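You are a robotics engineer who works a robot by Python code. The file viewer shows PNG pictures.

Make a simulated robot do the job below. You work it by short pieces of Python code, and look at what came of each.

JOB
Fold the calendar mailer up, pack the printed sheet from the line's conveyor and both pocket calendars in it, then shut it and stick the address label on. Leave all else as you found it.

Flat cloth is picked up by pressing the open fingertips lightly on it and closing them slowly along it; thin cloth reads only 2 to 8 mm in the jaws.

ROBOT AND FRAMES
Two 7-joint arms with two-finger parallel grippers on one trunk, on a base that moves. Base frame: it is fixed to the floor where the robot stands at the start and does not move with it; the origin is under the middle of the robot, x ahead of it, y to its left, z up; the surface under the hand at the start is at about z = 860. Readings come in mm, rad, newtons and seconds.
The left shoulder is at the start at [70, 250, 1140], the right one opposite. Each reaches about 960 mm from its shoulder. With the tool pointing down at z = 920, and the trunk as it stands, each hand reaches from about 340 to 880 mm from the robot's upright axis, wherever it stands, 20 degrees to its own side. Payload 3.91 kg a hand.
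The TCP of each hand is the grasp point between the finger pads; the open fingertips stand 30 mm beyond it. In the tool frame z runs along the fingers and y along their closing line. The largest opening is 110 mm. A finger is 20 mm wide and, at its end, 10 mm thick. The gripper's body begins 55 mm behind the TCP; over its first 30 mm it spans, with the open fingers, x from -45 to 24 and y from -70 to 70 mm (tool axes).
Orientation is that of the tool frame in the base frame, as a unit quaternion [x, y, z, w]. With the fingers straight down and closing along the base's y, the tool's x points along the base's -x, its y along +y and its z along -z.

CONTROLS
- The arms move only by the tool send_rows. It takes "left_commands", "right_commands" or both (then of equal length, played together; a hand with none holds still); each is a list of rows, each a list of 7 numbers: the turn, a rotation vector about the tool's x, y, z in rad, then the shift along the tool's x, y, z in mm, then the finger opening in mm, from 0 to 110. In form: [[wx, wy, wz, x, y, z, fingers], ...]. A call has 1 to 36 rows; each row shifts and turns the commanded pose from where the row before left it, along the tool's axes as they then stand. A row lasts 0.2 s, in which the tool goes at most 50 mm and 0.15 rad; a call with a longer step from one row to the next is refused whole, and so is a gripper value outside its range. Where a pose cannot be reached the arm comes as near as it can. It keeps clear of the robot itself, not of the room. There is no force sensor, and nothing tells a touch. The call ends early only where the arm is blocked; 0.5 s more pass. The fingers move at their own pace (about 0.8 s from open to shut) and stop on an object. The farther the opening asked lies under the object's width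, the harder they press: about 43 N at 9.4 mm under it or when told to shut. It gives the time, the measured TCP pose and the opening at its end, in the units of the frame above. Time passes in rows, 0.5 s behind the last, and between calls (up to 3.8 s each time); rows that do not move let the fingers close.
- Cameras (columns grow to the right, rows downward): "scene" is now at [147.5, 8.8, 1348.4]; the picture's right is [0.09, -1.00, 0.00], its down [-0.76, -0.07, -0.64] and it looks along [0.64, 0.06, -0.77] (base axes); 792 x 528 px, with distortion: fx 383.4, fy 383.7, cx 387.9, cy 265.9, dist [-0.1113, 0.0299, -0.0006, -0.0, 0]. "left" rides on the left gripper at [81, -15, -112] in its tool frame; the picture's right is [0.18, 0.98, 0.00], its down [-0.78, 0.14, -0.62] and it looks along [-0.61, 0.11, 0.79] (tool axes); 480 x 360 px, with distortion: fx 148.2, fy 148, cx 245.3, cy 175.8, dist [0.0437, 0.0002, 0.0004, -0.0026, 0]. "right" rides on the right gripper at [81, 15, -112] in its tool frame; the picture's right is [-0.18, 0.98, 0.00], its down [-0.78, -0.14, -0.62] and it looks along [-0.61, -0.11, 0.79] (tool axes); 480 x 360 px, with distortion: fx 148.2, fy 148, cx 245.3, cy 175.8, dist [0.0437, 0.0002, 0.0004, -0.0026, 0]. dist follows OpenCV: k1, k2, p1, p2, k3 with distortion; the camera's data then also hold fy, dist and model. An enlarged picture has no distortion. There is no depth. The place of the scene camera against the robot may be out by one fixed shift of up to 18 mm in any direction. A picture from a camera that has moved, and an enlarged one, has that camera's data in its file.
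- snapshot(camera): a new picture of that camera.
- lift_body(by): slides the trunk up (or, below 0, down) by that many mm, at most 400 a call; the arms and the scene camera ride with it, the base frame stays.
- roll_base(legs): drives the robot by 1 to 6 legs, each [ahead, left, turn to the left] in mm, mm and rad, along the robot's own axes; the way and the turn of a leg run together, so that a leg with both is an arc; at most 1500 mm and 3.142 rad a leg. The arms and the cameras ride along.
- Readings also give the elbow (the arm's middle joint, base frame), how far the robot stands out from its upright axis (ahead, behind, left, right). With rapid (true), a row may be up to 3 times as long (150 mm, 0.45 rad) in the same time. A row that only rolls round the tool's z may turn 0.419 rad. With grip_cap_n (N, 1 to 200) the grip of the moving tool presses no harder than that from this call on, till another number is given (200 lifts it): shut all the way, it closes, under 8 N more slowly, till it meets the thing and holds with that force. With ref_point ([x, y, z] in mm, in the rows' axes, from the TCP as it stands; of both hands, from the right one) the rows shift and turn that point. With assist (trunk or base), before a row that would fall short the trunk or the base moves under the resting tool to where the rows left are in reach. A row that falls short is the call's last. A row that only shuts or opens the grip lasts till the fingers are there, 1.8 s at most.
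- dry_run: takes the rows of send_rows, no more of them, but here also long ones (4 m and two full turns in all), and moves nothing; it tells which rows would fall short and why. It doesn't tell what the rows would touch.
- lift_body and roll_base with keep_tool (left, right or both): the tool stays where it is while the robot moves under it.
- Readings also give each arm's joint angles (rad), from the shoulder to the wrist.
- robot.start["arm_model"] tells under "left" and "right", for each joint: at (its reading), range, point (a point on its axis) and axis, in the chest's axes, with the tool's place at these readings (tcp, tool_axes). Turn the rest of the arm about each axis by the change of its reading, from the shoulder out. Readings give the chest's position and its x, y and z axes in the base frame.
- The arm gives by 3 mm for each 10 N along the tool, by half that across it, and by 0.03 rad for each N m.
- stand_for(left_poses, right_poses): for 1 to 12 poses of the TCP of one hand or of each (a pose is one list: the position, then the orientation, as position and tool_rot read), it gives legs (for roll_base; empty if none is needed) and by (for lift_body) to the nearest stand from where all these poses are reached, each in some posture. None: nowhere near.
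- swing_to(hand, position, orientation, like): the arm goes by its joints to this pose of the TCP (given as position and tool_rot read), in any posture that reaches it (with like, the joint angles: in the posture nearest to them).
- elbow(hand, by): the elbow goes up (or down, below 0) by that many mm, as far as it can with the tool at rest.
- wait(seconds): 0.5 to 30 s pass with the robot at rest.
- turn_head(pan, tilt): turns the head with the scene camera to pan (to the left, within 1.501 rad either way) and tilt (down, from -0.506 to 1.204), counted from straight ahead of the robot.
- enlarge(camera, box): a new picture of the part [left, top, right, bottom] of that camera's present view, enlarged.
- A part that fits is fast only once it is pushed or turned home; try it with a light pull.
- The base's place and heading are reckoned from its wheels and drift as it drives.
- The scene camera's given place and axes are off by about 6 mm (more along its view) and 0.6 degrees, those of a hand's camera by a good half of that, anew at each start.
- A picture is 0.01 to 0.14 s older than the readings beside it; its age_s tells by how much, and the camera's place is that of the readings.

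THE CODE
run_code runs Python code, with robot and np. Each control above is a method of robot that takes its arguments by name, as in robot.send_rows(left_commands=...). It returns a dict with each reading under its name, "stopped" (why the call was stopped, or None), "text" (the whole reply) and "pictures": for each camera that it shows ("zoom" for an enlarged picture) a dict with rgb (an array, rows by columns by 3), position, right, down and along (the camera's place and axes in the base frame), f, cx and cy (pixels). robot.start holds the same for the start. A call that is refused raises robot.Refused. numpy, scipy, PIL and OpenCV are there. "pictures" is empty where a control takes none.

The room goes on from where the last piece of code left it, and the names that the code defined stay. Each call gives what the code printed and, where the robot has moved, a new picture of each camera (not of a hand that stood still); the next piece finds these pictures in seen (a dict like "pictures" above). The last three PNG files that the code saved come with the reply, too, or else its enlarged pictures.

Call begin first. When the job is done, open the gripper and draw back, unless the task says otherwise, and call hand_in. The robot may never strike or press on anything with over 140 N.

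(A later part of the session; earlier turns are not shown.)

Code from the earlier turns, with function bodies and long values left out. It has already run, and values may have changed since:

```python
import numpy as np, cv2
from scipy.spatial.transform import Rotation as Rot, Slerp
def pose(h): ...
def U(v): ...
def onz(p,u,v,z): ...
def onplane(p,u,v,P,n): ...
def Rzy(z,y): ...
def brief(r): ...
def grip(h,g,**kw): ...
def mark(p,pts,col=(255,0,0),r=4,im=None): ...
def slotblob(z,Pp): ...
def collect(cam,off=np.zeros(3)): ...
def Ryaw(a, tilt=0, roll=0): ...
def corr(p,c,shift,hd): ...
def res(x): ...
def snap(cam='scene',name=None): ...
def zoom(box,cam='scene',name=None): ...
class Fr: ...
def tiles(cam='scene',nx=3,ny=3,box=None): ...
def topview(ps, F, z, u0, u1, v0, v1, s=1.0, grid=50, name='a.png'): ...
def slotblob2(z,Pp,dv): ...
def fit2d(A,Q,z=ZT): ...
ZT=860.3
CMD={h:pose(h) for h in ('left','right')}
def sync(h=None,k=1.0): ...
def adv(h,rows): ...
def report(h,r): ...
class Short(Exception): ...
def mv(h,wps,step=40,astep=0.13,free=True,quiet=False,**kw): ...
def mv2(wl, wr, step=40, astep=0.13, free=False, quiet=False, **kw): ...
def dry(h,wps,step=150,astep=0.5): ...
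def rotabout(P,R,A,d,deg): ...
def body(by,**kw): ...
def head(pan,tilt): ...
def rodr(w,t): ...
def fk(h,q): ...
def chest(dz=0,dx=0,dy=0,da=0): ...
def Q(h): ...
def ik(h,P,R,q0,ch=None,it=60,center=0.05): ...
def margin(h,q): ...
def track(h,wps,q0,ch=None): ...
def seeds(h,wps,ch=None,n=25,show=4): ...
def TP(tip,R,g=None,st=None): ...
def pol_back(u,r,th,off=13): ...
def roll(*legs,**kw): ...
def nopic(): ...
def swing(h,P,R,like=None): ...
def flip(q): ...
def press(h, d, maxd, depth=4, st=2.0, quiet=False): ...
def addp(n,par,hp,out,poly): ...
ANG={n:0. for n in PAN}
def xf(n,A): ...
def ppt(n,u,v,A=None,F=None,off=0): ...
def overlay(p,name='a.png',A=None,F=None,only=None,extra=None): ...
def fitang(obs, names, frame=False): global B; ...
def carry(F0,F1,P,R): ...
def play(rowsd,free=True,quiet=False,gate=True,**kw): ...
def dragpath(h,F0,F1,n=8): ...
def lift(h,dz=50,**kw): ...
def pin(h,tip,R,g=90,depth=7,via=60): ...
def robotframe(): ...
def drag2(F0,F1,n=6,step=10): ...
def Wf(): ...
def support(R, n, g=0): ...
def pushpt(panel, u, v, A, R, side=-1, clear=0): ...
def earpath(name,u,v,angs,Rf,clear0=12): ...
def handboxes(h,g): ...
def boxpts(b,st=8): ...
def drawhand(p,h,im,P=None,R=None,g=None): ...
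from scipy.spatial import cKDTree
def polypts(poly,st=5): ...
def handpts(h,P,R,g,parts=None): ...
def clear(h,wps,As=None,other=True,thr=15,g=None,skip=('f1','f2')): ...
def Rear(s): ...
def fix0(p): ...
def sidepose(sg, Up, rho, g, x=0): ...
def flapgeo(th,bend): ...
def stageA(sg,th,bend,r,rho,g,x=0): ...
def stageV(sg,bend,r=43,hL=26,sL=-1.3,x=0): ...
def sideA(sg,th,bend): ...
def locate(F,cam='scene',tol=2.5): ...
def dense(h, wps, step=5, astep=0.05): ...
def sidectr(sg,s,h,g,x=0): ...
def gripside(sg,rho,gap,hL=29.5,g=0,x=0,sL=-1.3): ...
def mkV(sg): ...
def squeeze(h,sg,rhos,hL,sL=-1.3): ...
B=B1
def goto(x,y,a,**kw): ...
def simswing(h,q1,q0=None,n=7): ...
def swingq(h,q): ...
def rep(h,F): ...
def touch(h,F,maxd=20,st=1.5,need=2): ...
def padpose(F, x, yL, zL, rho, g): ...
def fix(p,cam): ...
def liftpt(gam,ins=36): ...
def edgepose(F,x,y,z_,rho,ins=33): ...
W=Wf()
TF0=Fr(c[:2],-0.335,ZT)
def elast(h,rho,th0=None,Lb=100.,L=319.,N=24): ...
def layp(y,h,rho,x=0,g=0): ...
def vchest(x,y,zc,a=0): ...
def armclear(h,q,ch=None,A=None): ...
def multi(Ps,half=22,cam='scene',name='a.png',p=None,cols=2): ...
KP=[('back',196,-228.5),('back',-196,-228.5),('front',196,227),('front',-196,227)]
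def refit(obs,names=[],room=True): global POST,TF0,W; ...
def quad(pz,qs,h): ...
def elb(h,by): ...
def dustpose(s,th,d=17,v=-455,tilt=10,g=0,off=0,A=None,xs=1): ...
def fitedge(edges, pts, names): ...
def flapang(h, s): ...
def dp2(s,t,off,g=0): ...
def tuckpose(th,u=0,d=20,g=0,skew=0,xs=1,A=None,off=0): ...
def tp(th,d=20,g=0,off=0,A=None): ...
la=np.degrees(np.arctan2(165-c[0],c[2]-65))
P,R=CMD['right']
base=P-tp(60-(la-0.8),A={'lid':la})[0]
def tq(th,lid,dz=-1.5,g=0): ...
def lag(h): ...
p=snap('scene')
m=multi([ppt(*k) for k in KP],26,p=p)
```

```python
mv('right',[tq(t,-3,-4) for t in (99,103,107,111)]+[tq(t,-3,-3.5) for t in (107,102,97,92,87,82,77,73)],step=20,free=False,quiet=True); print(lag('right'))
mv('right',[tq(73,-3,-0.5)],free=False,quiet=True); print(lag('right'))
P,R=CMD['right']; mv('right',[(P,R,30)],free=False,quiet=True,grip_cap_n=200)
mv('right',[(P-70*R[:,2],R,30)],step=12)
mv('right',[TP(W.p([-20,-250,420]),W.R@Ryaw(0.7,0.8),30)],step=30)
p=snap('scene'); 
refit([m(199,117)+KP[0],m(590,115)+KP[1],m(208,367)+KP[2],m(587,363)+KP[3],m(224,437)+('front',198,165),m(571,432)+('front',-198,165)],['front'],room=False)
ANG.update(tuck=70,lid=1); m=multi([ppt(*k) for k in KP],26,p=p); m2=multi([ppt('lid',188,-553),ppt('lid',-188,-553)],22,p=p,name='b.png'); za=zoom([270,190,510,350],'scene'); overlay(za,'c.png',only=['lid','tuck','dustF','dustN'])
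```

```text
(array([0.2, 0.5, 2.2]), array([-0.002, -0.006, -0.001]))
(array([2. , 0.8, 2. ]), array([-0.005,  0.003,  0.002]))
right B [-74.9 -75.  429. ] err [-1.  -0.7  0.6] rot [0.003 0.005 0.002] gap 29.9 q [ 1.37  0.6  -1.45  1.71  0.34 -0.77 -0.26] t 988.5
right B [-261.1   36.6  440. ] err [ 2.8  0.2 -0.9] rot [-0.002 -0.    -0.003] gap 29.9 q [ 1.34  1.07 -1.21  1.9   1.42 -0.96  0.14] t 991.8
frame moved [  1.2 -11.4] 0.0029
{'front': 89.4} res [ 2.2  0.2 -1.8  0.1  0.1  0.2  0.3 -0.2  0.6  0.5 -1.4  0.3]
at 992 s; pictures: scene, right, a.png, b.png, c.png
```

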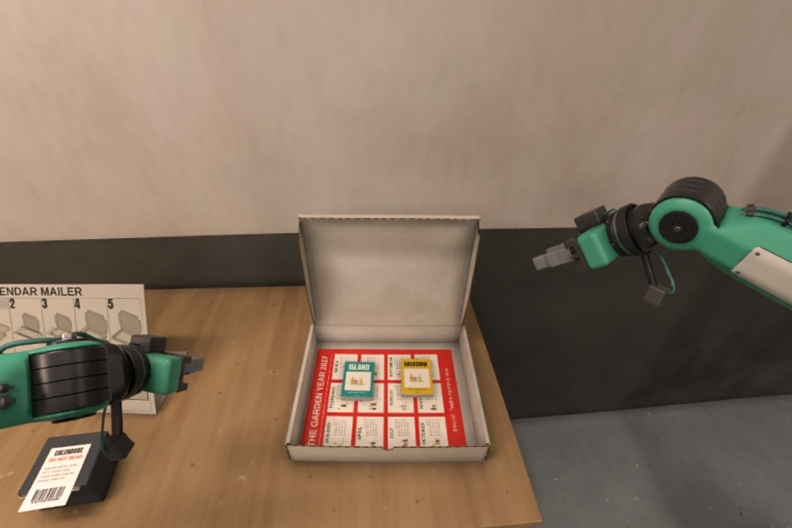

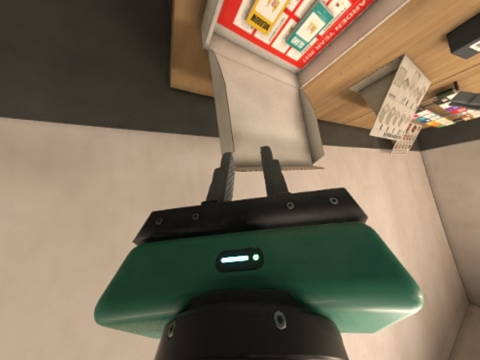

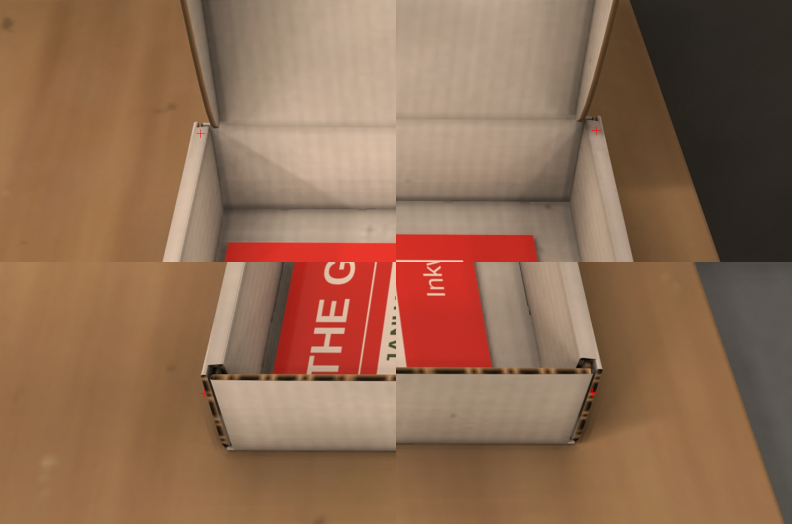

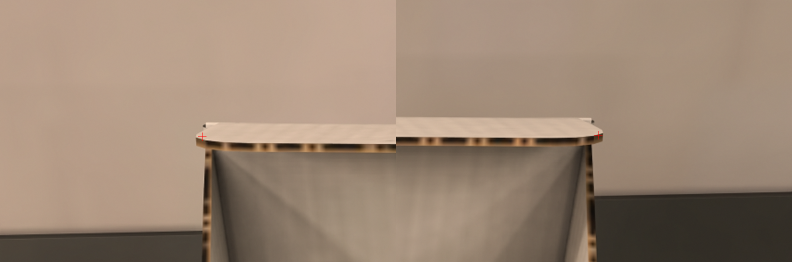

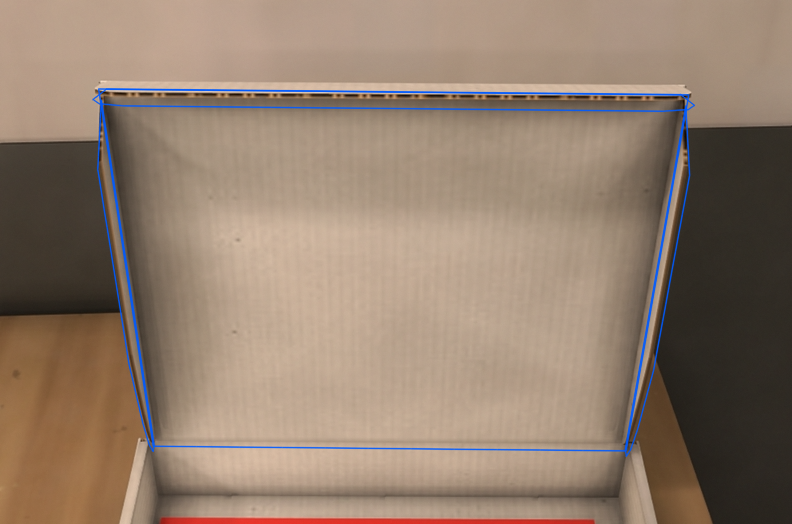

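```python
refit([m(198,124)+KP[0],m(595,118)+KP[1],m(212,377)+KP[2],m(591,371)+KP[3],m(228,447)+('front',198,165),m(574,441)+('front',-198,165)],['front'],room=False)
print('sheet far corners',[W.inv(onz(*q,ZT+6)).round(1) for q in (m(228,243),m(533,236))],'floor/back',[W.inv(onz(*q,ZT+3)).round(1) for q in (m(225,209),m(570,201))])
fitedge([m2(300,147)+('tuck',(160,-612),(-160,-612)),m2(500,141)+('tuck',(160,-612),(-160,-612))],[m2(205,125)+('lid',188,-556),m2(593,120)+('lid',-188,-556)],['lid','tuck'])
print('box in table',TF0.inv(W.c),W.a-TF0.a,'in robot',robotframe().inv(W.c),W.a-robotframe().a)
zr=zoom([170,20,370,190],'right'); overlay(zr,'a.png',only=['lid','tuck','dustF','dustN'])
```

```text
frame moved [-0.7 -8.1] 0.0065
{'front': 89.2} res [ 1.9 -0.1 -1.5 -0.2 -0.1  0.   0.3 -0.1  0.4  0.6 -0.9  0.3]
sheet far corners [array([135.5, 183.6,   6. ]), array([ 135.4, -167. ,    6. ])] floor/back [array([162.3, 189.5,   3. ]), array([ 163.1, -191.2,    3. ])]
{'lid': 1.6, 'tuck': 64.5} res [-0.   0.  -1.1 -0.4  0.6 -0.3]
box in table [299.902 268.886   0.   ] -0.05678000318017773 in robot [706.849  11.69    0.   ] 0.01236167922496284
at 992 s; pictures: a.png
```

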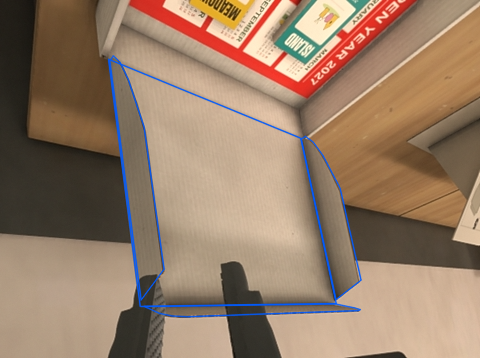

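```python
body(-230,keep_tool='both'); head(0,0.7)
Rv=W.R@Ryaw(-np.pi/2,0,0)   # closing along x, camera to the left
print((W.R.T@Rv).round(2))
wps=[TP(W.p([-150,200,200]),W.R@Ryaw(-0.8,0.3),36),TP(W.p([-165,28,110]),Rv,36),TP(W.p([-165,28,35]),Rv,36)]
dd=dense('left',wps,30,0.15); clear('left',dd,thr=60,skip=())
dry('left',wps+[TP(W.p([-250,28,35]),Rv,0)])
mv('left',wps[:2],step=30)
zl=zoom([130,30,370,210],'left'); overlay(zl,'a.png',only=['front'])
```

```text
chest [-26.9, -145.8, 1181.1] None
[[-0.  1.  0.]
 [ 1.  0.  0.]
 [ 0.  0. -1.]]
left clear: {'front': (17, 'f2', 14), 'floor': (34, 'f1', 15), 'table': (35, 'f1', 15)}
left 6 rows: every row is in reach
left B [ 28.6 164.7 141.9] err [ 0.6 -0.3  1.9] rot [ 0.004 -0.005  0.001] gap 35.6 q [ 1.85  0.38 -1.89  1.79  1.78 -1.32 -0.22] t 1000.3
at 1000 s; pictures: scene, left, a.png
```

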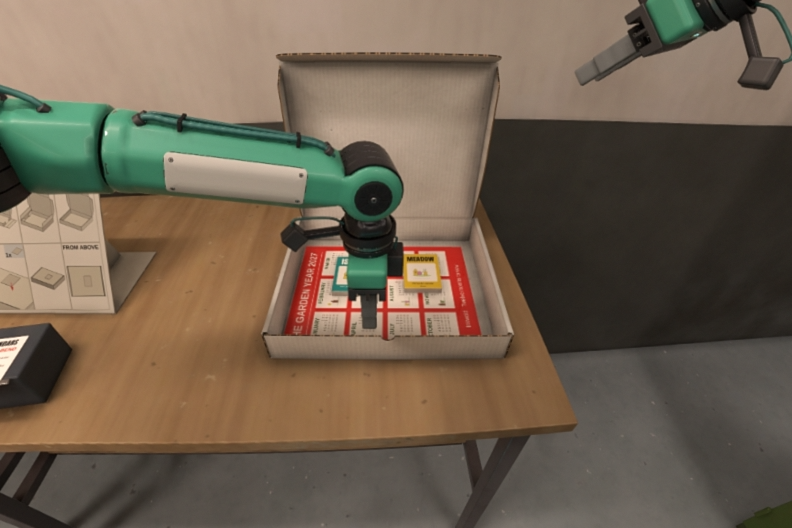

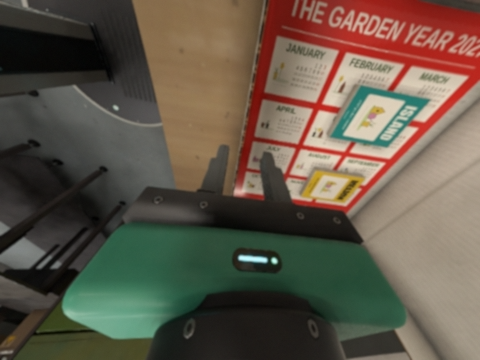

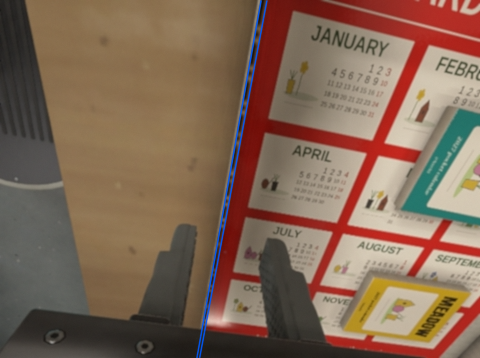

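```python
mv('left',[TP(W.p([-165.3,28,35]),Rv,36)],step=15,quiet=True)
P,R=CMD['left']; mv('left',[(P,R,0)],free=False,grip_cap_n=25); mv('left',[(P,R,0)],free=False,quiet=True)
ss=0.5-0.5*np.cos(np.linspace(0,np.pi,25)[1:])
mv('left',[(P+W.d([-85*s,0,0]),R,0) for s in ss],free=False); print(lag('left'))
B=Fr(W.p([-85,0,0])[:2],B.a,ZT); W=Wf()
p=snap('scene'); m=multi([ppt(*k) for k in KP],30,p=p)
```

```text
left B [ 27.7 165.3  64.5] err [-1.   1.2 -0.1] rot [ 0.005 -0.002  0.   ] gap 2.7 q [ 1.74  0.36 -1.96  1.77  1.67 -1.22 -0.2 ] t 1003.5
left B [ 28.  248.8  66.1] err [-0.7 -0.4  1.5] rot [-0.011 -0.004  0.001] gap 2.8 q [ 1.79  0.38 -1.98  2.03  1.6  -1.19  0.05] t 1009.1
(array([ 0.4, -0.7,  1.5]), array([ 0.004, -0.011,  0.001]))
at 1009 s; pictures: scene, left, a.png
```

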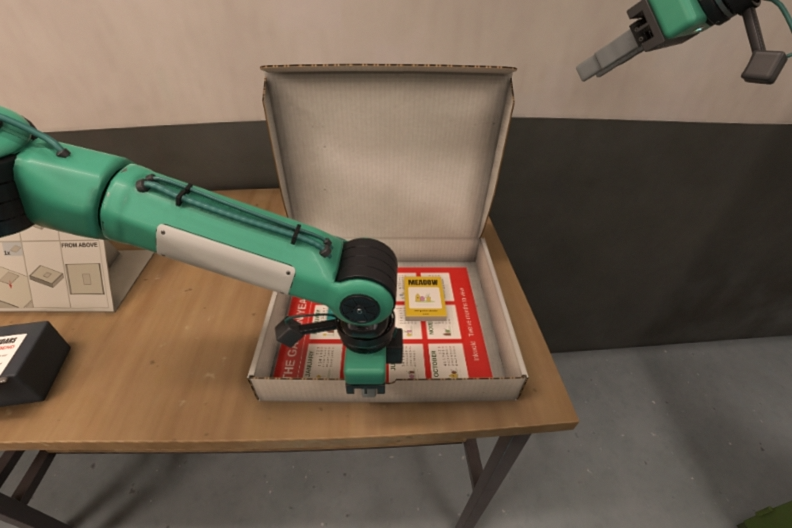

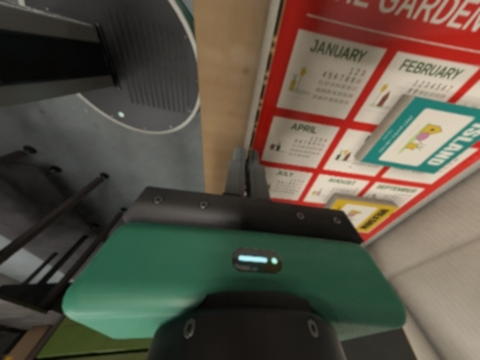

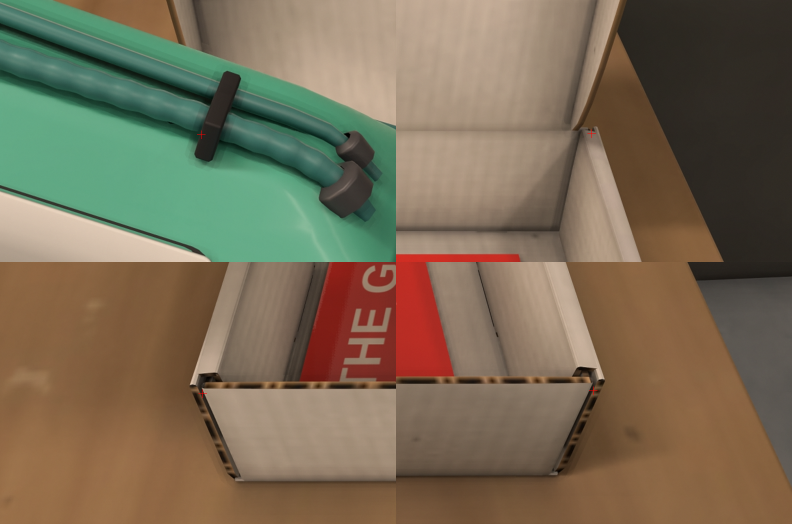

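```python
refit([m(587,130)+KP[1],m(202,385)+KP[2],m(591,380)+KP[3],m(236,479)+('front',198,165),m(557,473)+('front',-198,165)],['front'],room=False)
Rr=W.R@Ryaw(np.pi/2,0,0)
wps=[TP(W.p([20,-170,260]),W.R@Ryaw(1.2,0.3),0),TP(W.p([25,-2,110]),Rr,0),TP(W.p([25,-2,14]),Rr,0),TP(W.p([40,-2,6]),Rr,0)]
dd=dense('right',wps,30,0.15); clear('right',dd,thr=70,skip=())
tk=track('right',dd,Q('right')); ac=[armclear('right',q) for q,*_ in tk]; print({k:min(a[k] for a in ac) for k in ac[0]})
dry('right',wps)
```

```text
frame moved [ 0.6 -2.4] 0.0033
{'front': 90.1} res [ 0.4 -0.3  0.9  0.4 -0.7  0.1  0.8  0.4 -1.3  0.3]
right clear: {'dustN': (19, 'body', 6), 'tuck': (34, 'wrist', 10), 'lid': (54, 'body', 18), 'otherhand': (52, 'body', 17), 'floor': (5, 'f1', 18), 'table': (6, 'f1', 18), 'back': (61, 'body', 18)}
{'board': 482, 'printer': 514, 'lid': 37, 'table': 171}
right 6 rows: every row is in reach
at 1009 s; pictures: scene
```

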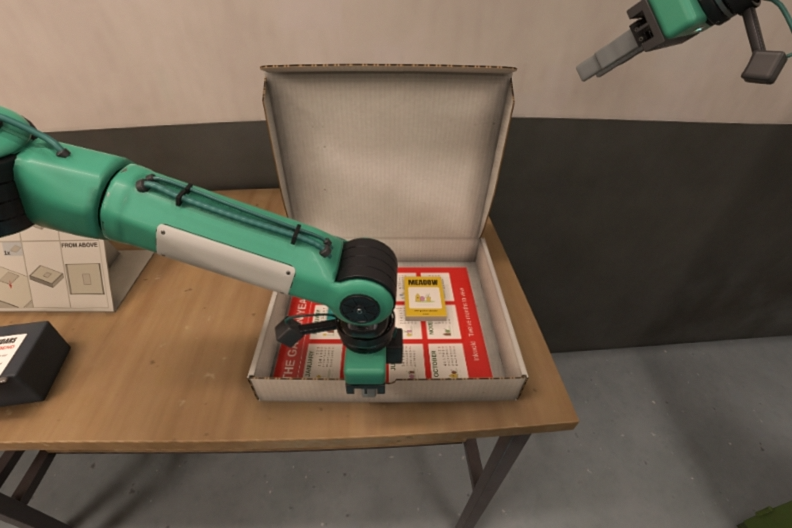

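```python
wps=[TP(W.p([-25,-200,250]),W.R@Ryaw(1.3,0.3),0),TP(W.p([5,-60,130]),Rr,0),TP(W.p([20,-2,100]),Rr,0),TP(W.p([20,-2,13]),Rr,0)]
clear('right',dense('right',wps,30,0.15),thr=50,skip=())
mv('right',wps,step=25,grip_cap_n=200)
press('right',[0,0,-1],16,depth=2.6,st=1.5)
P,R=CMD['right']; mv('right',[(P+W.d([13,0,0]),R,0)],step=2,free=False); print(lag('right'))
mv('right',[(P+W.d([13,0,20]),R,0),TP(W.p([10,-30,110]),Rr,0)],step=15)
zr=zoom([100,0,400,225],'right','a.png'); zl=zoom([170,20,370,170],'left','b.png')
```

```text
right clear: {'otherhand': (47, 'body', 18), 'floor': (12, 'f2', 18), 'table': (13, 'f1', 18)}
right B [ -1.8 -21.8  44.1] err [ 0.2 -1.8  1.1] rot [-0.001 -0.002  0.003] gap 0.1 q [ 1.41  0.22 -1.56  1.33  1.42 -1.51 -0.47] t 1014.2
right pressed: went 12.0 lag 3.4 tip [ -1.8 -20.1   5.5]
right B [ -0.6 -32.4  35.4] err [1.3 1.5 3.9] rot [ 0.    -0.004  0.003] gap 0.1 q [ 1.4   0.2  -1.55  1.27  1.41 -1.5  -0.51] t 1019.5
(array([-1.5,  1.3,  3.9]), array([0.004, 0.   , 0.003]))
right B [-29.8 -10.5 140.1] err [ 0.2 -0.5  0.1] rot [-0.003 -0.005  0.   ] gap 0.1 q [ 1.53  0.3  -1.48  1.45  1.52 -1.64 -0.44] t 1021.8
at 1022 s; pictures: scene, right, a.png, b.png
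```

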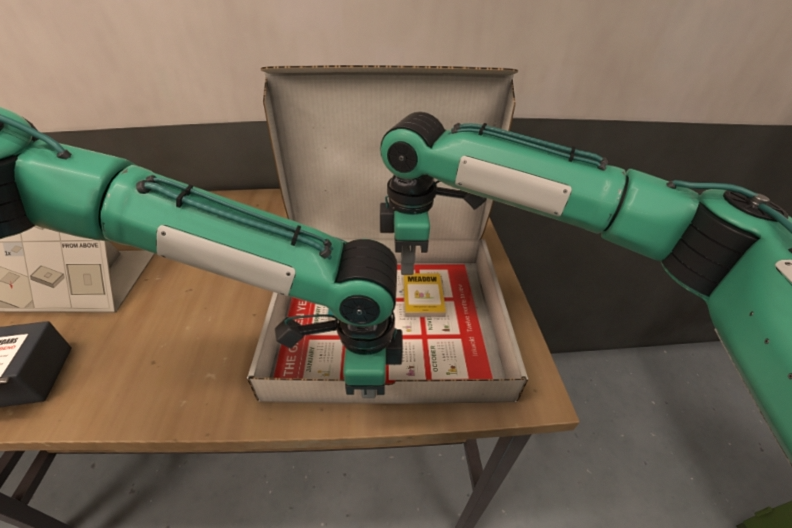

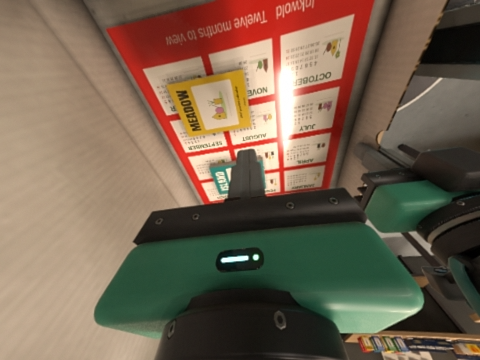

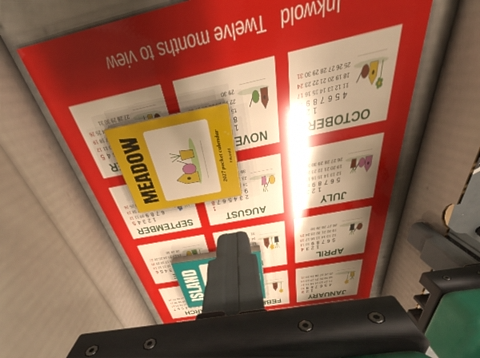

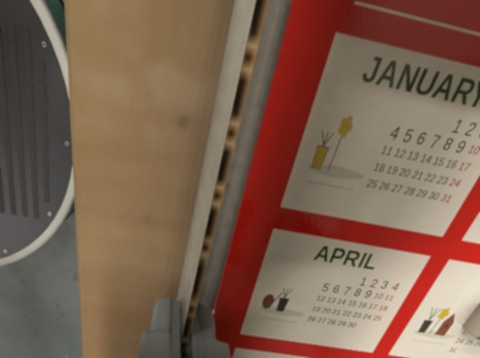

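```python
HX,HZ,LL=165.,65.,327.
def lidpt(phi,r,y,n=0):
    a=np.radians(phi); return np.array([HX-r*np.cos(a)-n*np.sin(a),y,HZ+r*np.sin(a)-n*np.cos(a)])
def hook(phi,gap=0,r=280,y=-150):
    k=np.clip((90-phi)/70,0,1); zt=U([0.15,0.85-0.15*k,-0.49-0.2*k])
    R=W.R@Rzy(zt,[-1,0,0]); a=np.radians(phi); n=W.d([np.sin(a),0,np.cos(a)])
    return TP(W.p(lidpt(phi,r,y))+n*(1.3+support(R,n)+gap),R,0)
print((W.R.T@hook(90)[1]).round(2))
w0=hook(90,15,y=-235)
wps=[TP(W.p([-10,-130,170]),Rr,0),TP(W.p([-10,-290,270]),W.R@Rzy([0.15,0.6,-0.8],[-1,0,0]),0),w0,hook(90,15)]
dd=dense('right',wps,30,0.15); clear('right',dd,thr=50,skip=())
ph=list(range(90,12,-6))
clear('right',[hook(a) for a in ph],[{'lid':90-a} for a in ph],thr=40,other=False)
for a in (70,62,58,54,50): print(a,end=' '); clear('left',[CMD['left']+(3,)],[{'lid':90-a}],thr=70,other=(*hook(a)[:2],0))
for a in (62,58,54): print(a,armclear('left',Q('left'),A=dict(ANG,lid=90-a))['lid'])
dry('right',wps+[hook(a) for a in ph])
```

```text
[[-0.   -0.99  0.15]
 [-0.5   0.13  0.86]
 [-0.87 -0.08 -0.49]]
right clear: {'dustN': (13, 'f1u', 21), 'lid': (11, 'f1u', 21), 'tuck': (16, 'f1u', 21)}
right clear: {'lid': (0, 'f1u', 3), 'tuck': (5, 'f1u', 3), 'dustN': (2, 'f1u', 3)}
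70 left clear: {'floor': (58, 'f1u', 0), 'front': (2, 'f1u', 0), 'table': (60, 'f2u', 0)}
62 left clear: {'floor': (58, 'f1u', 0), 'front': (2, 'f1u', 0), 'table': (60, 'f2u', 0)}
58 left clear: {'floor': (58, 'f1u', 0), 'front': (2, 'f1u', 0), 'table': (60, 'f2u', 0)}
54 left clear: {'floor': (58, 'f1u', 0), 'front': (2, 'f1u', 0), 'tuck': (48, 'wrist', 0), 'table': (60, 'f2u', 0)}
50 left clear: {'floor': (58, 'f1u', 0), 'front': (2, 'f1u', 0), 'tuck': (24, 'wrist', 0), 'table': (60, 'f2u', 0)}
62 81
58 58
54 38
right 19 rows: every row is in reach
at 1022 s; pictures: scene
```

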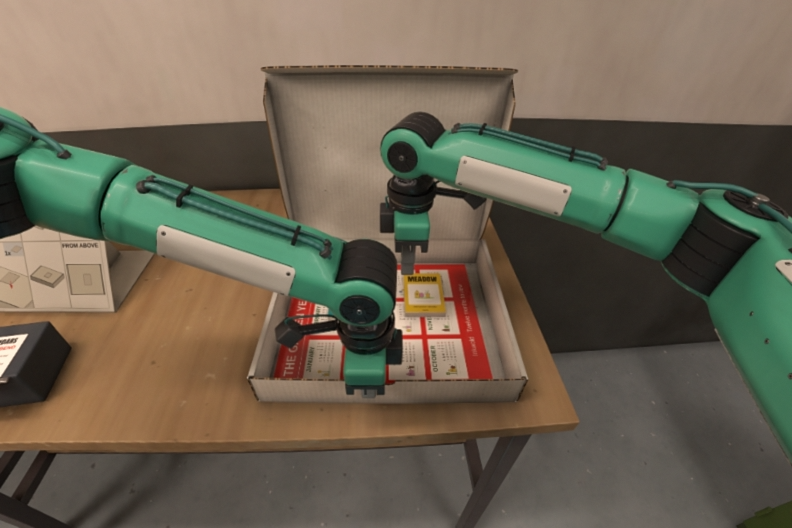

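```python
mv('right',wps,step=30)
mv('right',[hook(a) for a in np.arange(90,59,-2.5)],step=20,free=False)
ANG['lid']=30; p=snap('scene'); overlay(p,'a.png',only=['lid','tuck','front'])
```

```text
right B [-175.4 -186.2  359.2] err [ 0.3 -0.3 -0.6] rot [0.001 0.002 0.004] gap 0.1 q [ 1.54  0.43 -0.98  0.8   2.05 -1.42 -1.11] t 1026.6
right B [-174.5  -31.3  332. ] err [-0.6  0.6  0.3] rot [-0.001  0.002 -0.003] gap 0.1 q [ 1.41  0.79 -1.    1.58  2.   -1.25 -0.74] t 1030.1
at 1030 s; pictures: scene, right, a.png
```

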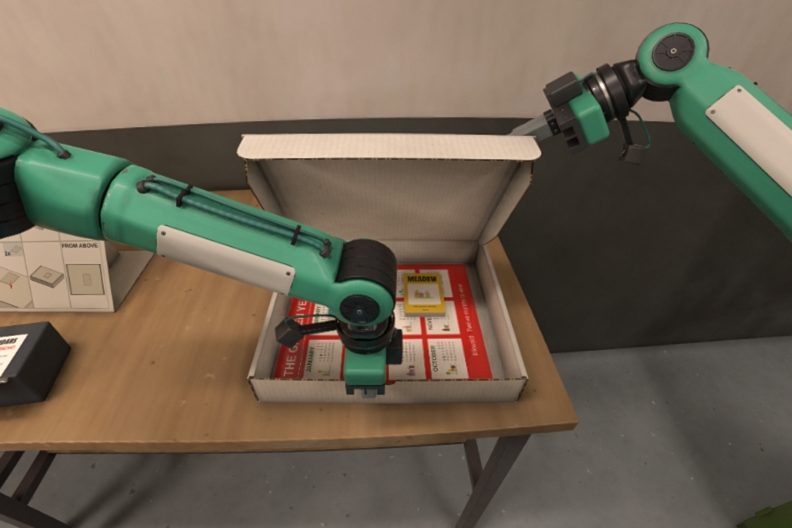

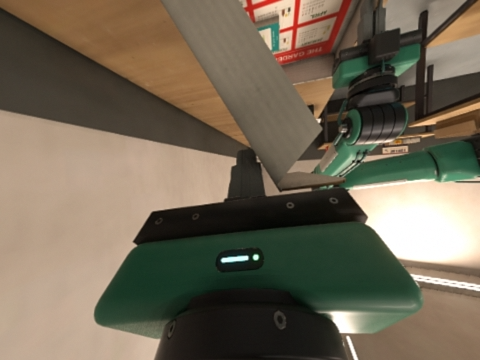

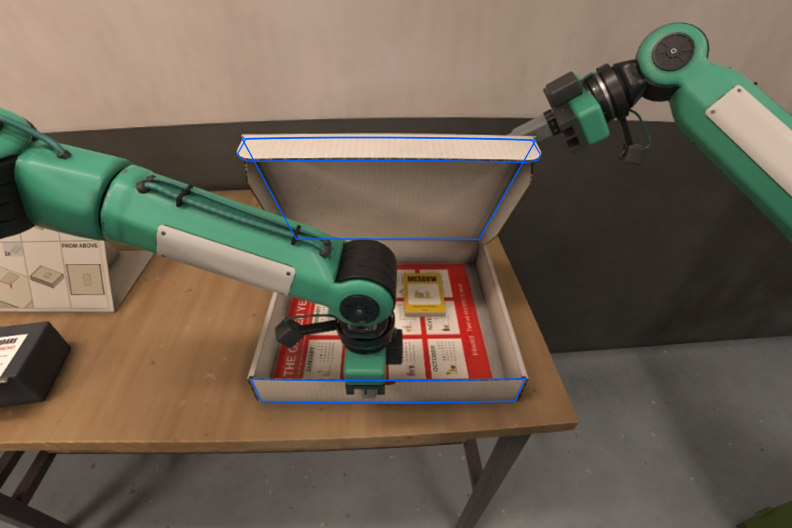

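```python
P,R=CMD['left']; mv('left',[(P,R,30)],free=False,quiet=True,grip_cap_n=200)
wps=[(P+[0,0,36],R,30),TP(W.p([-235,60,95]),Rv,30),TP(W.p([-240,290,120]),Rv,60)]
dd=dense('left',wps,20,0.15); clear('left',dd[3:],thr=50)
mv('left',wps,step=20)
mv('right',[hook(a) for a in np.arange(57.5,34,-2.5)],step=20,free=False)
ANG['lid']=55; p=snap('scene'); m=multi([ppt(*k) for k in KP[2:]]+[W.p([120,188,65]),W.p([120,-188,65])],30,p=p)
```

```text
left clear: {'front': (45, 'f1u', 0)}
left B [291.1 240.3 150.3] err [1.1 0.3 0.3] rot [0.002 0.003 0.001] gap 59.5 q [ 2.05  1.24 -2.03  2.42  1.66 -1.45 -0.42] t 1035.4
right B [-169.8   61.9  256. ] err [2.4 0.4 0.2] rot [-0.004  0.005 -0.005] gap 0.1 q [ 1.28  0.98 -1.04  1.94  1.89 -1.12 -0.62] t 1038.4
at 1038 s; pictures: scene, right, left, a.png
```

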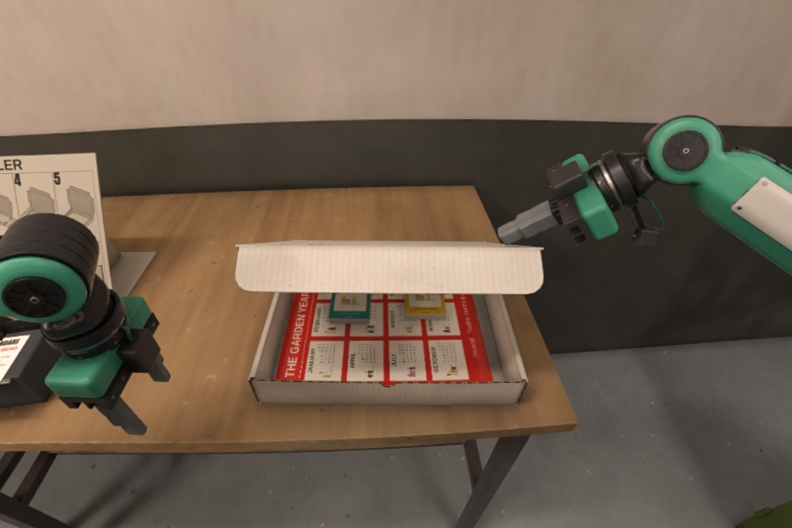

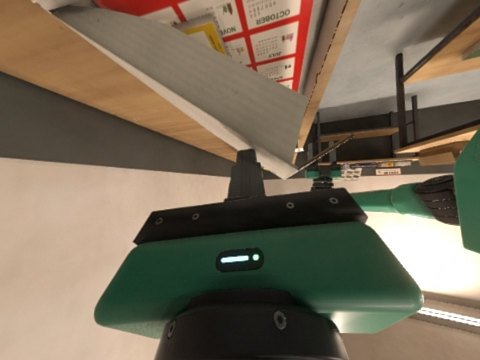

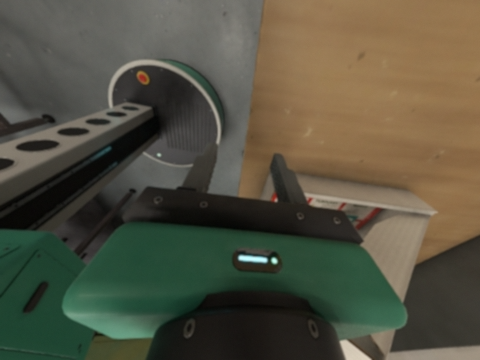

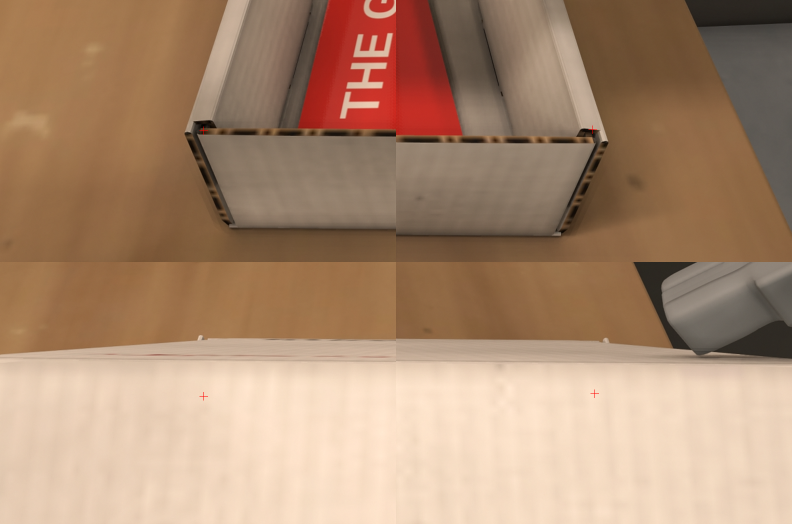

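```python
mv('left',[TP(W.p([-120,300,150]),W.R@Rzy([0.35,-0.55,-0.75],[1,0,0]),106)],step=25)
mv('right',[hook(a) for a in np.arange(33,15.5,-2)]+[hook(16)],step=20,free=False)
ANG['lid']=74; p=snap('scene'); m=multi([ppt(*k) for k in KP[2:]]+[W.p([0,188,90]),W.p([0,-188,90])],40,p=p)
zr=zoom([20,0,380,200],'right','b.png'); zl=zoom([150,0,480,200],'left','c.png')
```

```text
left B [318.6 131.2 171.6] err [ 2.   0.7 -1. ] rot [ 0.003  0.001 -0.004] gap 106.0 q [ 1.9   1.49 -1.94  2.18  1.84 -0.85 -0.86] t 1041.3
right B [-171.   104.9  173.2] err [ 0.1 -0.8 -0.4] rot [-0.005  0.003  0.   ] gap 0.1 q [ 1.13  1.05 -1.09  2.09  1.76 -1.02 -0.61] t 1043.6
at 1044 s; pictures: scene, right, left, a.png, b.png, c.png
```

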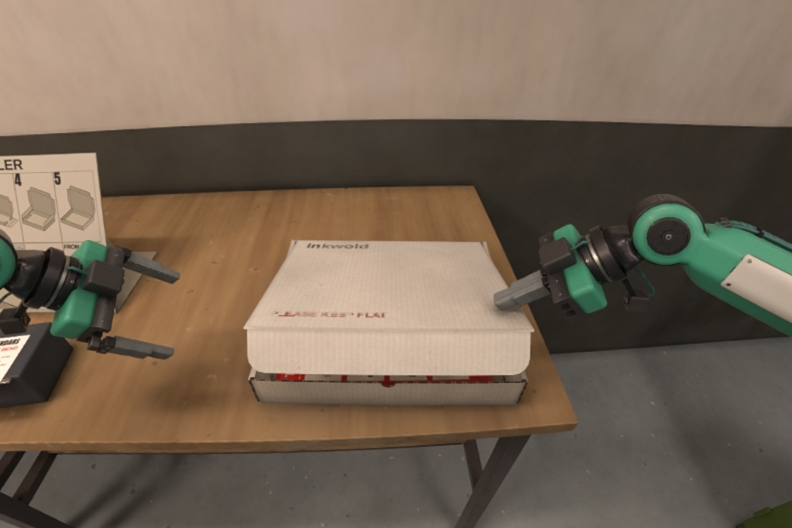

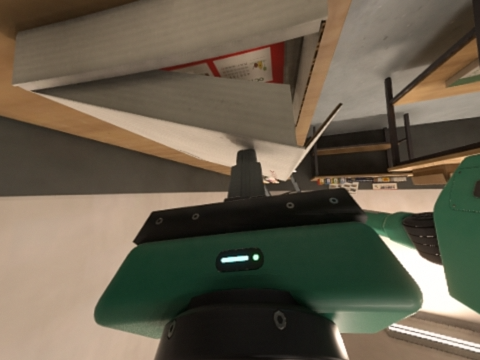

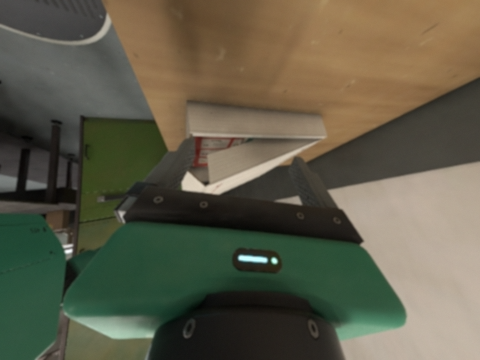

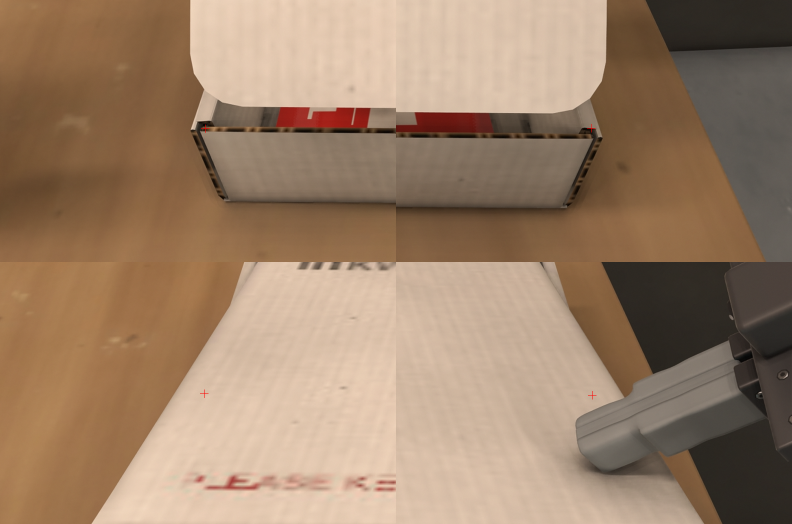

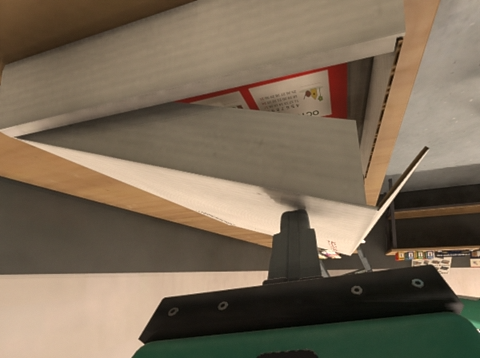

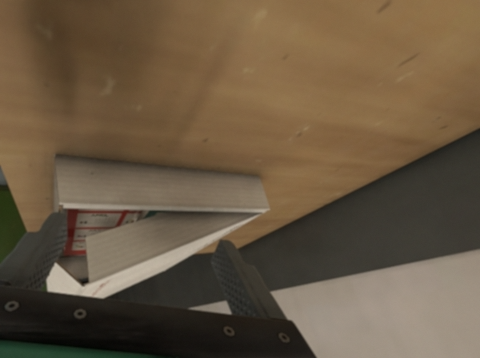

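```python
refit([m(202,129)+KP[2],m(592,136)+KP[3],m(224,200)+('front',198,165),m(566,206)+('front',-198,165)],[],room=False)
zs=zoom([270,10,370,190],'right','a.png'); zt_=zoom([280,80,380,180],'right','b.png')
def vpose(phi,sf,g=106,al=19.5,y=10,up=0):
    # front fingertip's inner edge at sf (along the lid from the crease, toward the hinge), rear fingertip on the lid's top
    a=np.radians(al); Pf=lidpt(phi,LL-sf,y,g*np.sin(a)-1.3); Pr=lidpt(phi,LL-sf-g*np.cos(a),y,-1.3)
    yt=U(Pr-Pf); zt=np.array([yt[2],0,-yt[0]]); R=W.R@Rzy(zt,yt)
    return TP(W.p((Pf+Pr)/2+[0,0,up]),R,g)
print((W.R.T@vpose(12,0)[1]).round(2))
def brace(gap=0,y=-10,tilt=18,g=110,zt=35):
    t=np.radians(tilt); R=W.R@Ryaw(0,t)
    x=166.5+gap+10/np.cos(t)+(64-zt)*np.tan(t)
    return TP(W.p([x,y,zt]),R,g)
wl=[TP(W.p([-130,150,240]),W.R@Rzy([0.1,-0.2,-1],[1,0,0]),106),vpose(16,-32,up=45),vpose(16,-32)]
clear('left',dense('left',wl,20,0.15),thr=40,skip=())
dry('left',wl+[vpose(12,-32),vpose(12,6),vpose(8,6),vpose(8,-25)])
wr=[hook(16,50),TP(W.p([60,-150,200]),W.R@Ryaw(0.6,0.3,0.2),110),TP(W.p([215,-10,130]),W.R@Ryaw(0,0.31),110),brace(12),brace(0)]
clear('right',dense('right',wr,20,0.15)[3:],thr=40,skip=(),other=vpose(16,-32))
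dry('right',wr)
```

```text
frame moved [-0.5  2.9] -0.0096
{} res [-0.1  0.5 -0.4  0.4  1.3 -0.2 -0.8 -0.1]
[[ 0.    0.99  0.13]
 [ 1.    0.   -0.  ]
 [ 0.    0.13 -0.99]]
left clear: {'lid': (2, 'f1', 20), 'tuck': (17, 'f2', 20)}
left 9 rows: every row is in reach
right clear: {'back': (3, 'f1u', 25), 'lid': (3, 'f1u', 25), 'floor': (33, 'f1', 25), 'table': (32, 'f1', 25)}
right 7 rows: every row is in reach
at 1044 s; pictures: scene, a.png, b.png
```

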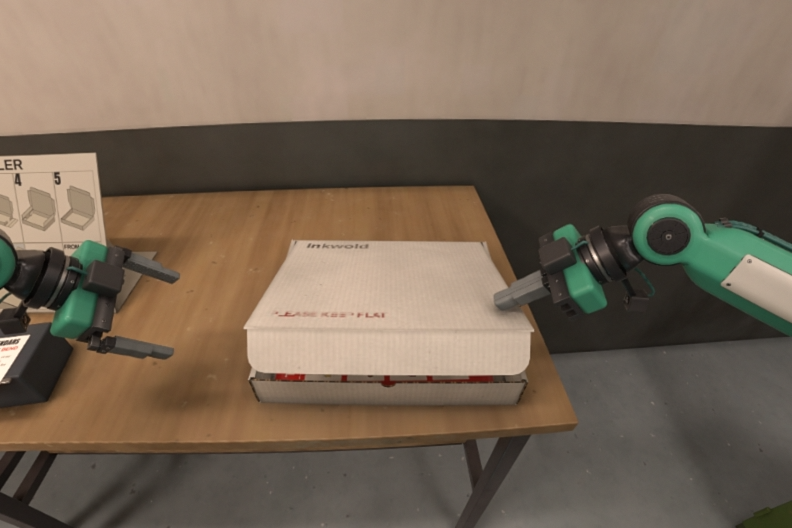

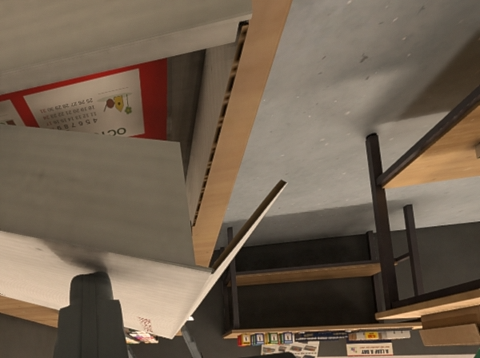

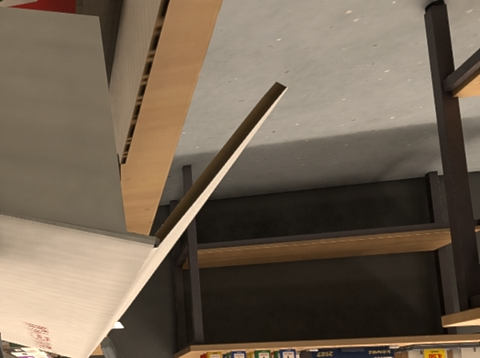

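```python
ny=W.R[:,1]
c1=W.inv(onplane(zt_,156,242,W.p([0,-188,0]),ny)); t1=W.inv(onplane(zt_,281,85,W.p([0,-172,0]),ny)); f1=W.inv(onplane(zs,244,23,W.p([0,-196,0]),ny))
print('lid corner',c1.round(1),'r',np.hypot(HX-c1[0],c1[2]-HZ).round(1),'phi',np.degrees(np.arctan2(c1[2]-HZ,HX-c1[0])).round(1))
print('tuck tip',t1.round(1),np.hypot(*(t1-c1)[[0,2]]).round(1),'ang',np.degrees(np.arctan2(c1[2]-t1[2],c1[0]-t1[0])).round(1)); print('front wall top',f1.round(1))
mv('left',wl[:2],step=25); mv('left',[vpose(16,-32,up=6)],step=8)
zs=zoom([220,40,420,220],'right','a.png'); zl=zoom([100,20,400,245],'left','b.png')
```

```text
lid corner [-150.4 -188.   159.5] r 329.3 phi 16.7
tuck tip [-184.1 -172.   118.5] 53.1 ang 50.6
front wall top [-166.1 -196.    65.7]
left B [  7.6 138.3 209.4] err [-2.4 -0.2  0. ] rot [-0.003 -0.003 -0.002] gap 106.0 q [ 2.09  0.34 -1.92  1.95  1.91 -1.25 -0.09] t 1047.7
left B [  9.5 138.7 168.3] err [-0.6  0.3 -2.1] rot [-0.005 -0.002  0.001] gap 106.0 q [ 2.04  0.33 -1.97  1.97  1.84 -1.2  -0.06] t 1049.2
at 1049 s; pictures: scene, left, a.png, b.png
```

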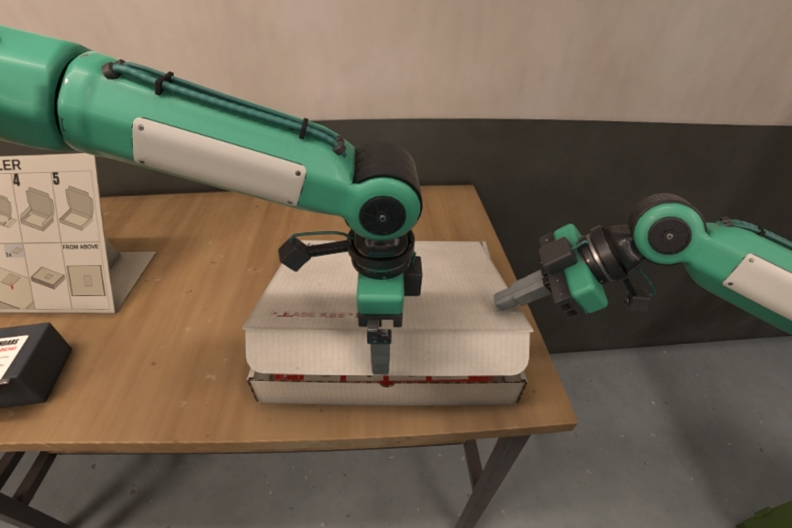

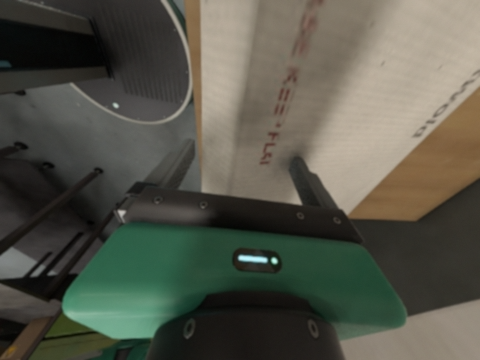

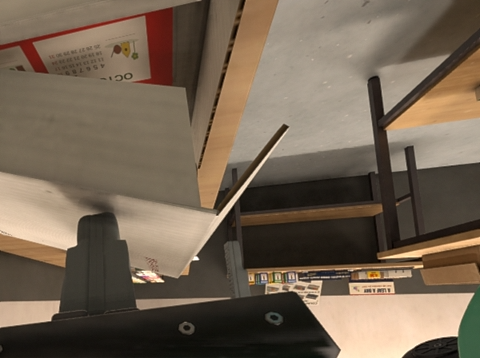

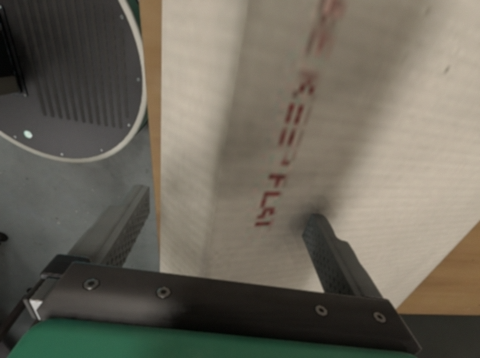

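```python
mv('left',[vpose(16,-30),vpose(13.5,-28)],step=5,free=False)
ANG['lid']=76.5
mv('right',[hook(16,40)],step=15,quiet=True)
zs=zoom([220,20,420,200],'right','a.png')
wr=[TP(W.p([50,-170,200]),W.R@Ryaw(0.6,0.3,0.2),110),TP(W.p([215,-10,130]),W.R@Ryaw(0,0.31),110),brace(14)]
clear('right',dense('right',wr,20,0.15),thr=50,skip=())
tk=track('right',dense('right',wr,20,0.15),Q('right')); print(min(cKDTree(handpts('left',*CMD['left'],106)[0]).query(np.linspace(chest()[0]+chest()[1]@t[3][3],chest()[0]+chest()[1]@t[3][5],12))[0].min() for t in tk))
mv('right',wr,step=25)
zr=zoom([100,20,400,245],'right','b.png')
```

```text
left B [  9.2 137.9 152. ] err [-0.8 -0.7  1.9] rot [ 0.    -0.006 -0.001] gap 106.0 q [ 2.03  0.31 -2.01  1.99  1.77 -1.15 -0.01] t 1051.1
right clear: {'back': (15, 'f1u', 25), 'lid': (15, 'f1u', 25), 'floor': (40, 'f1', 25), 'table': (32, 'f1', 25)}
129.93072967431357
right B [ -12.1 -192.2   64.6] err [-2.1 -1.   1.1] rot [ 0.002  0.003 -0.006] gap 110.1 q [ 1.46  0.03 -1.56  0.79  1.26 -1.28  0.81] t 1058.2
at 1058 s; pictures: scene, right, left, a.png, b.png
```

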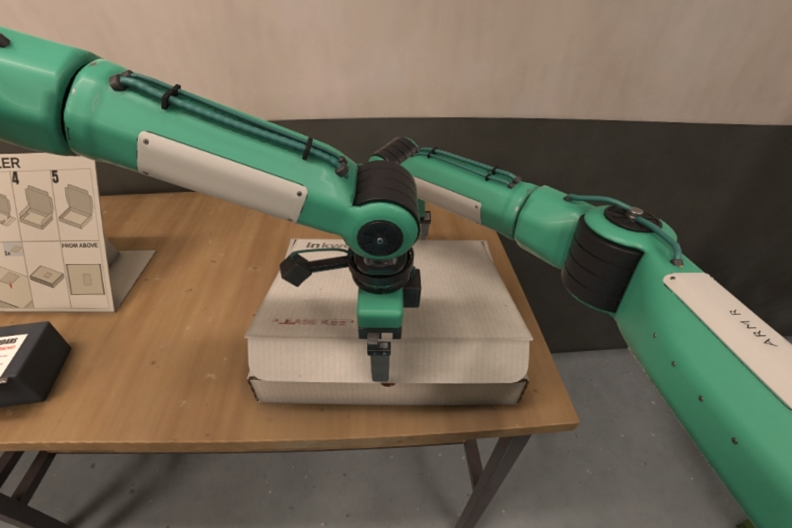

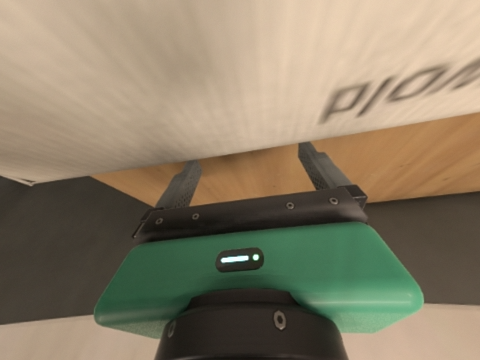

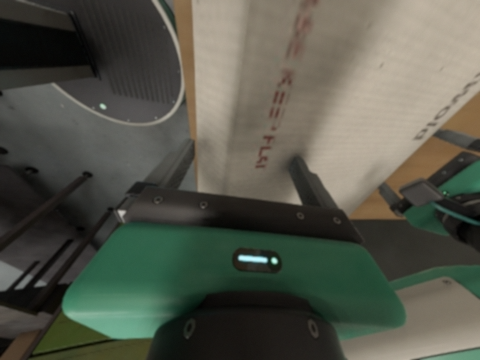

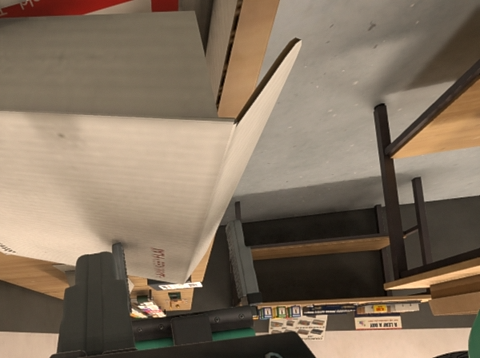

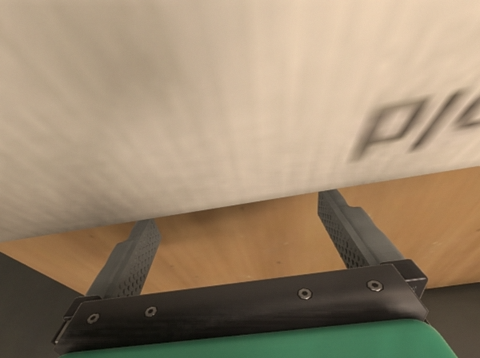

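```python
mv('right',[brace(-1)],step=4,free=False)
mv('left',[vpose(12.5,-20),vpose(12.5,-5),vpose(12.5,4),vpose(12.5,8)],step=4,free=False)
print(lag('left'),lag('right'))
p=snap('scene'); m=multi([W.p([-160,180,85]),W.p([-160,-180,85])],45,p=p,cols=1); za=zoom([225,300,335,420],'scene','b.png'); zb=zoom([450,300,560,420],'scene','c.png')
```

```text
right B [ -10.  -177.5   64.1] err [-0.  -1.3  0.6] rot [ 0.002  0.003 -0.004] gap 110.1 q [ 1.46  0.08 -1.56  0.89  1.24 -1.29  0.87] t 1059.4
left B [ 11.5 109.5 135.6] err [ 1.5  4.6 -1.4] rot [ 0.019 -0.004 -0.002] gap 107.2 q [ 2.    0.3  -2.03  1.91  1.76 -1.15 -0.08] t 1062.1
(array([-4.6,  1.5, -1.4]), array([ 0.004,  0.019, -0.002])) (array([ 1.9, -2.4,  3.5]), array([-0.003, -0.   , -0.002]))
at 1063 s; pictures: scene, right, left, a.png, b.png, c.png
```

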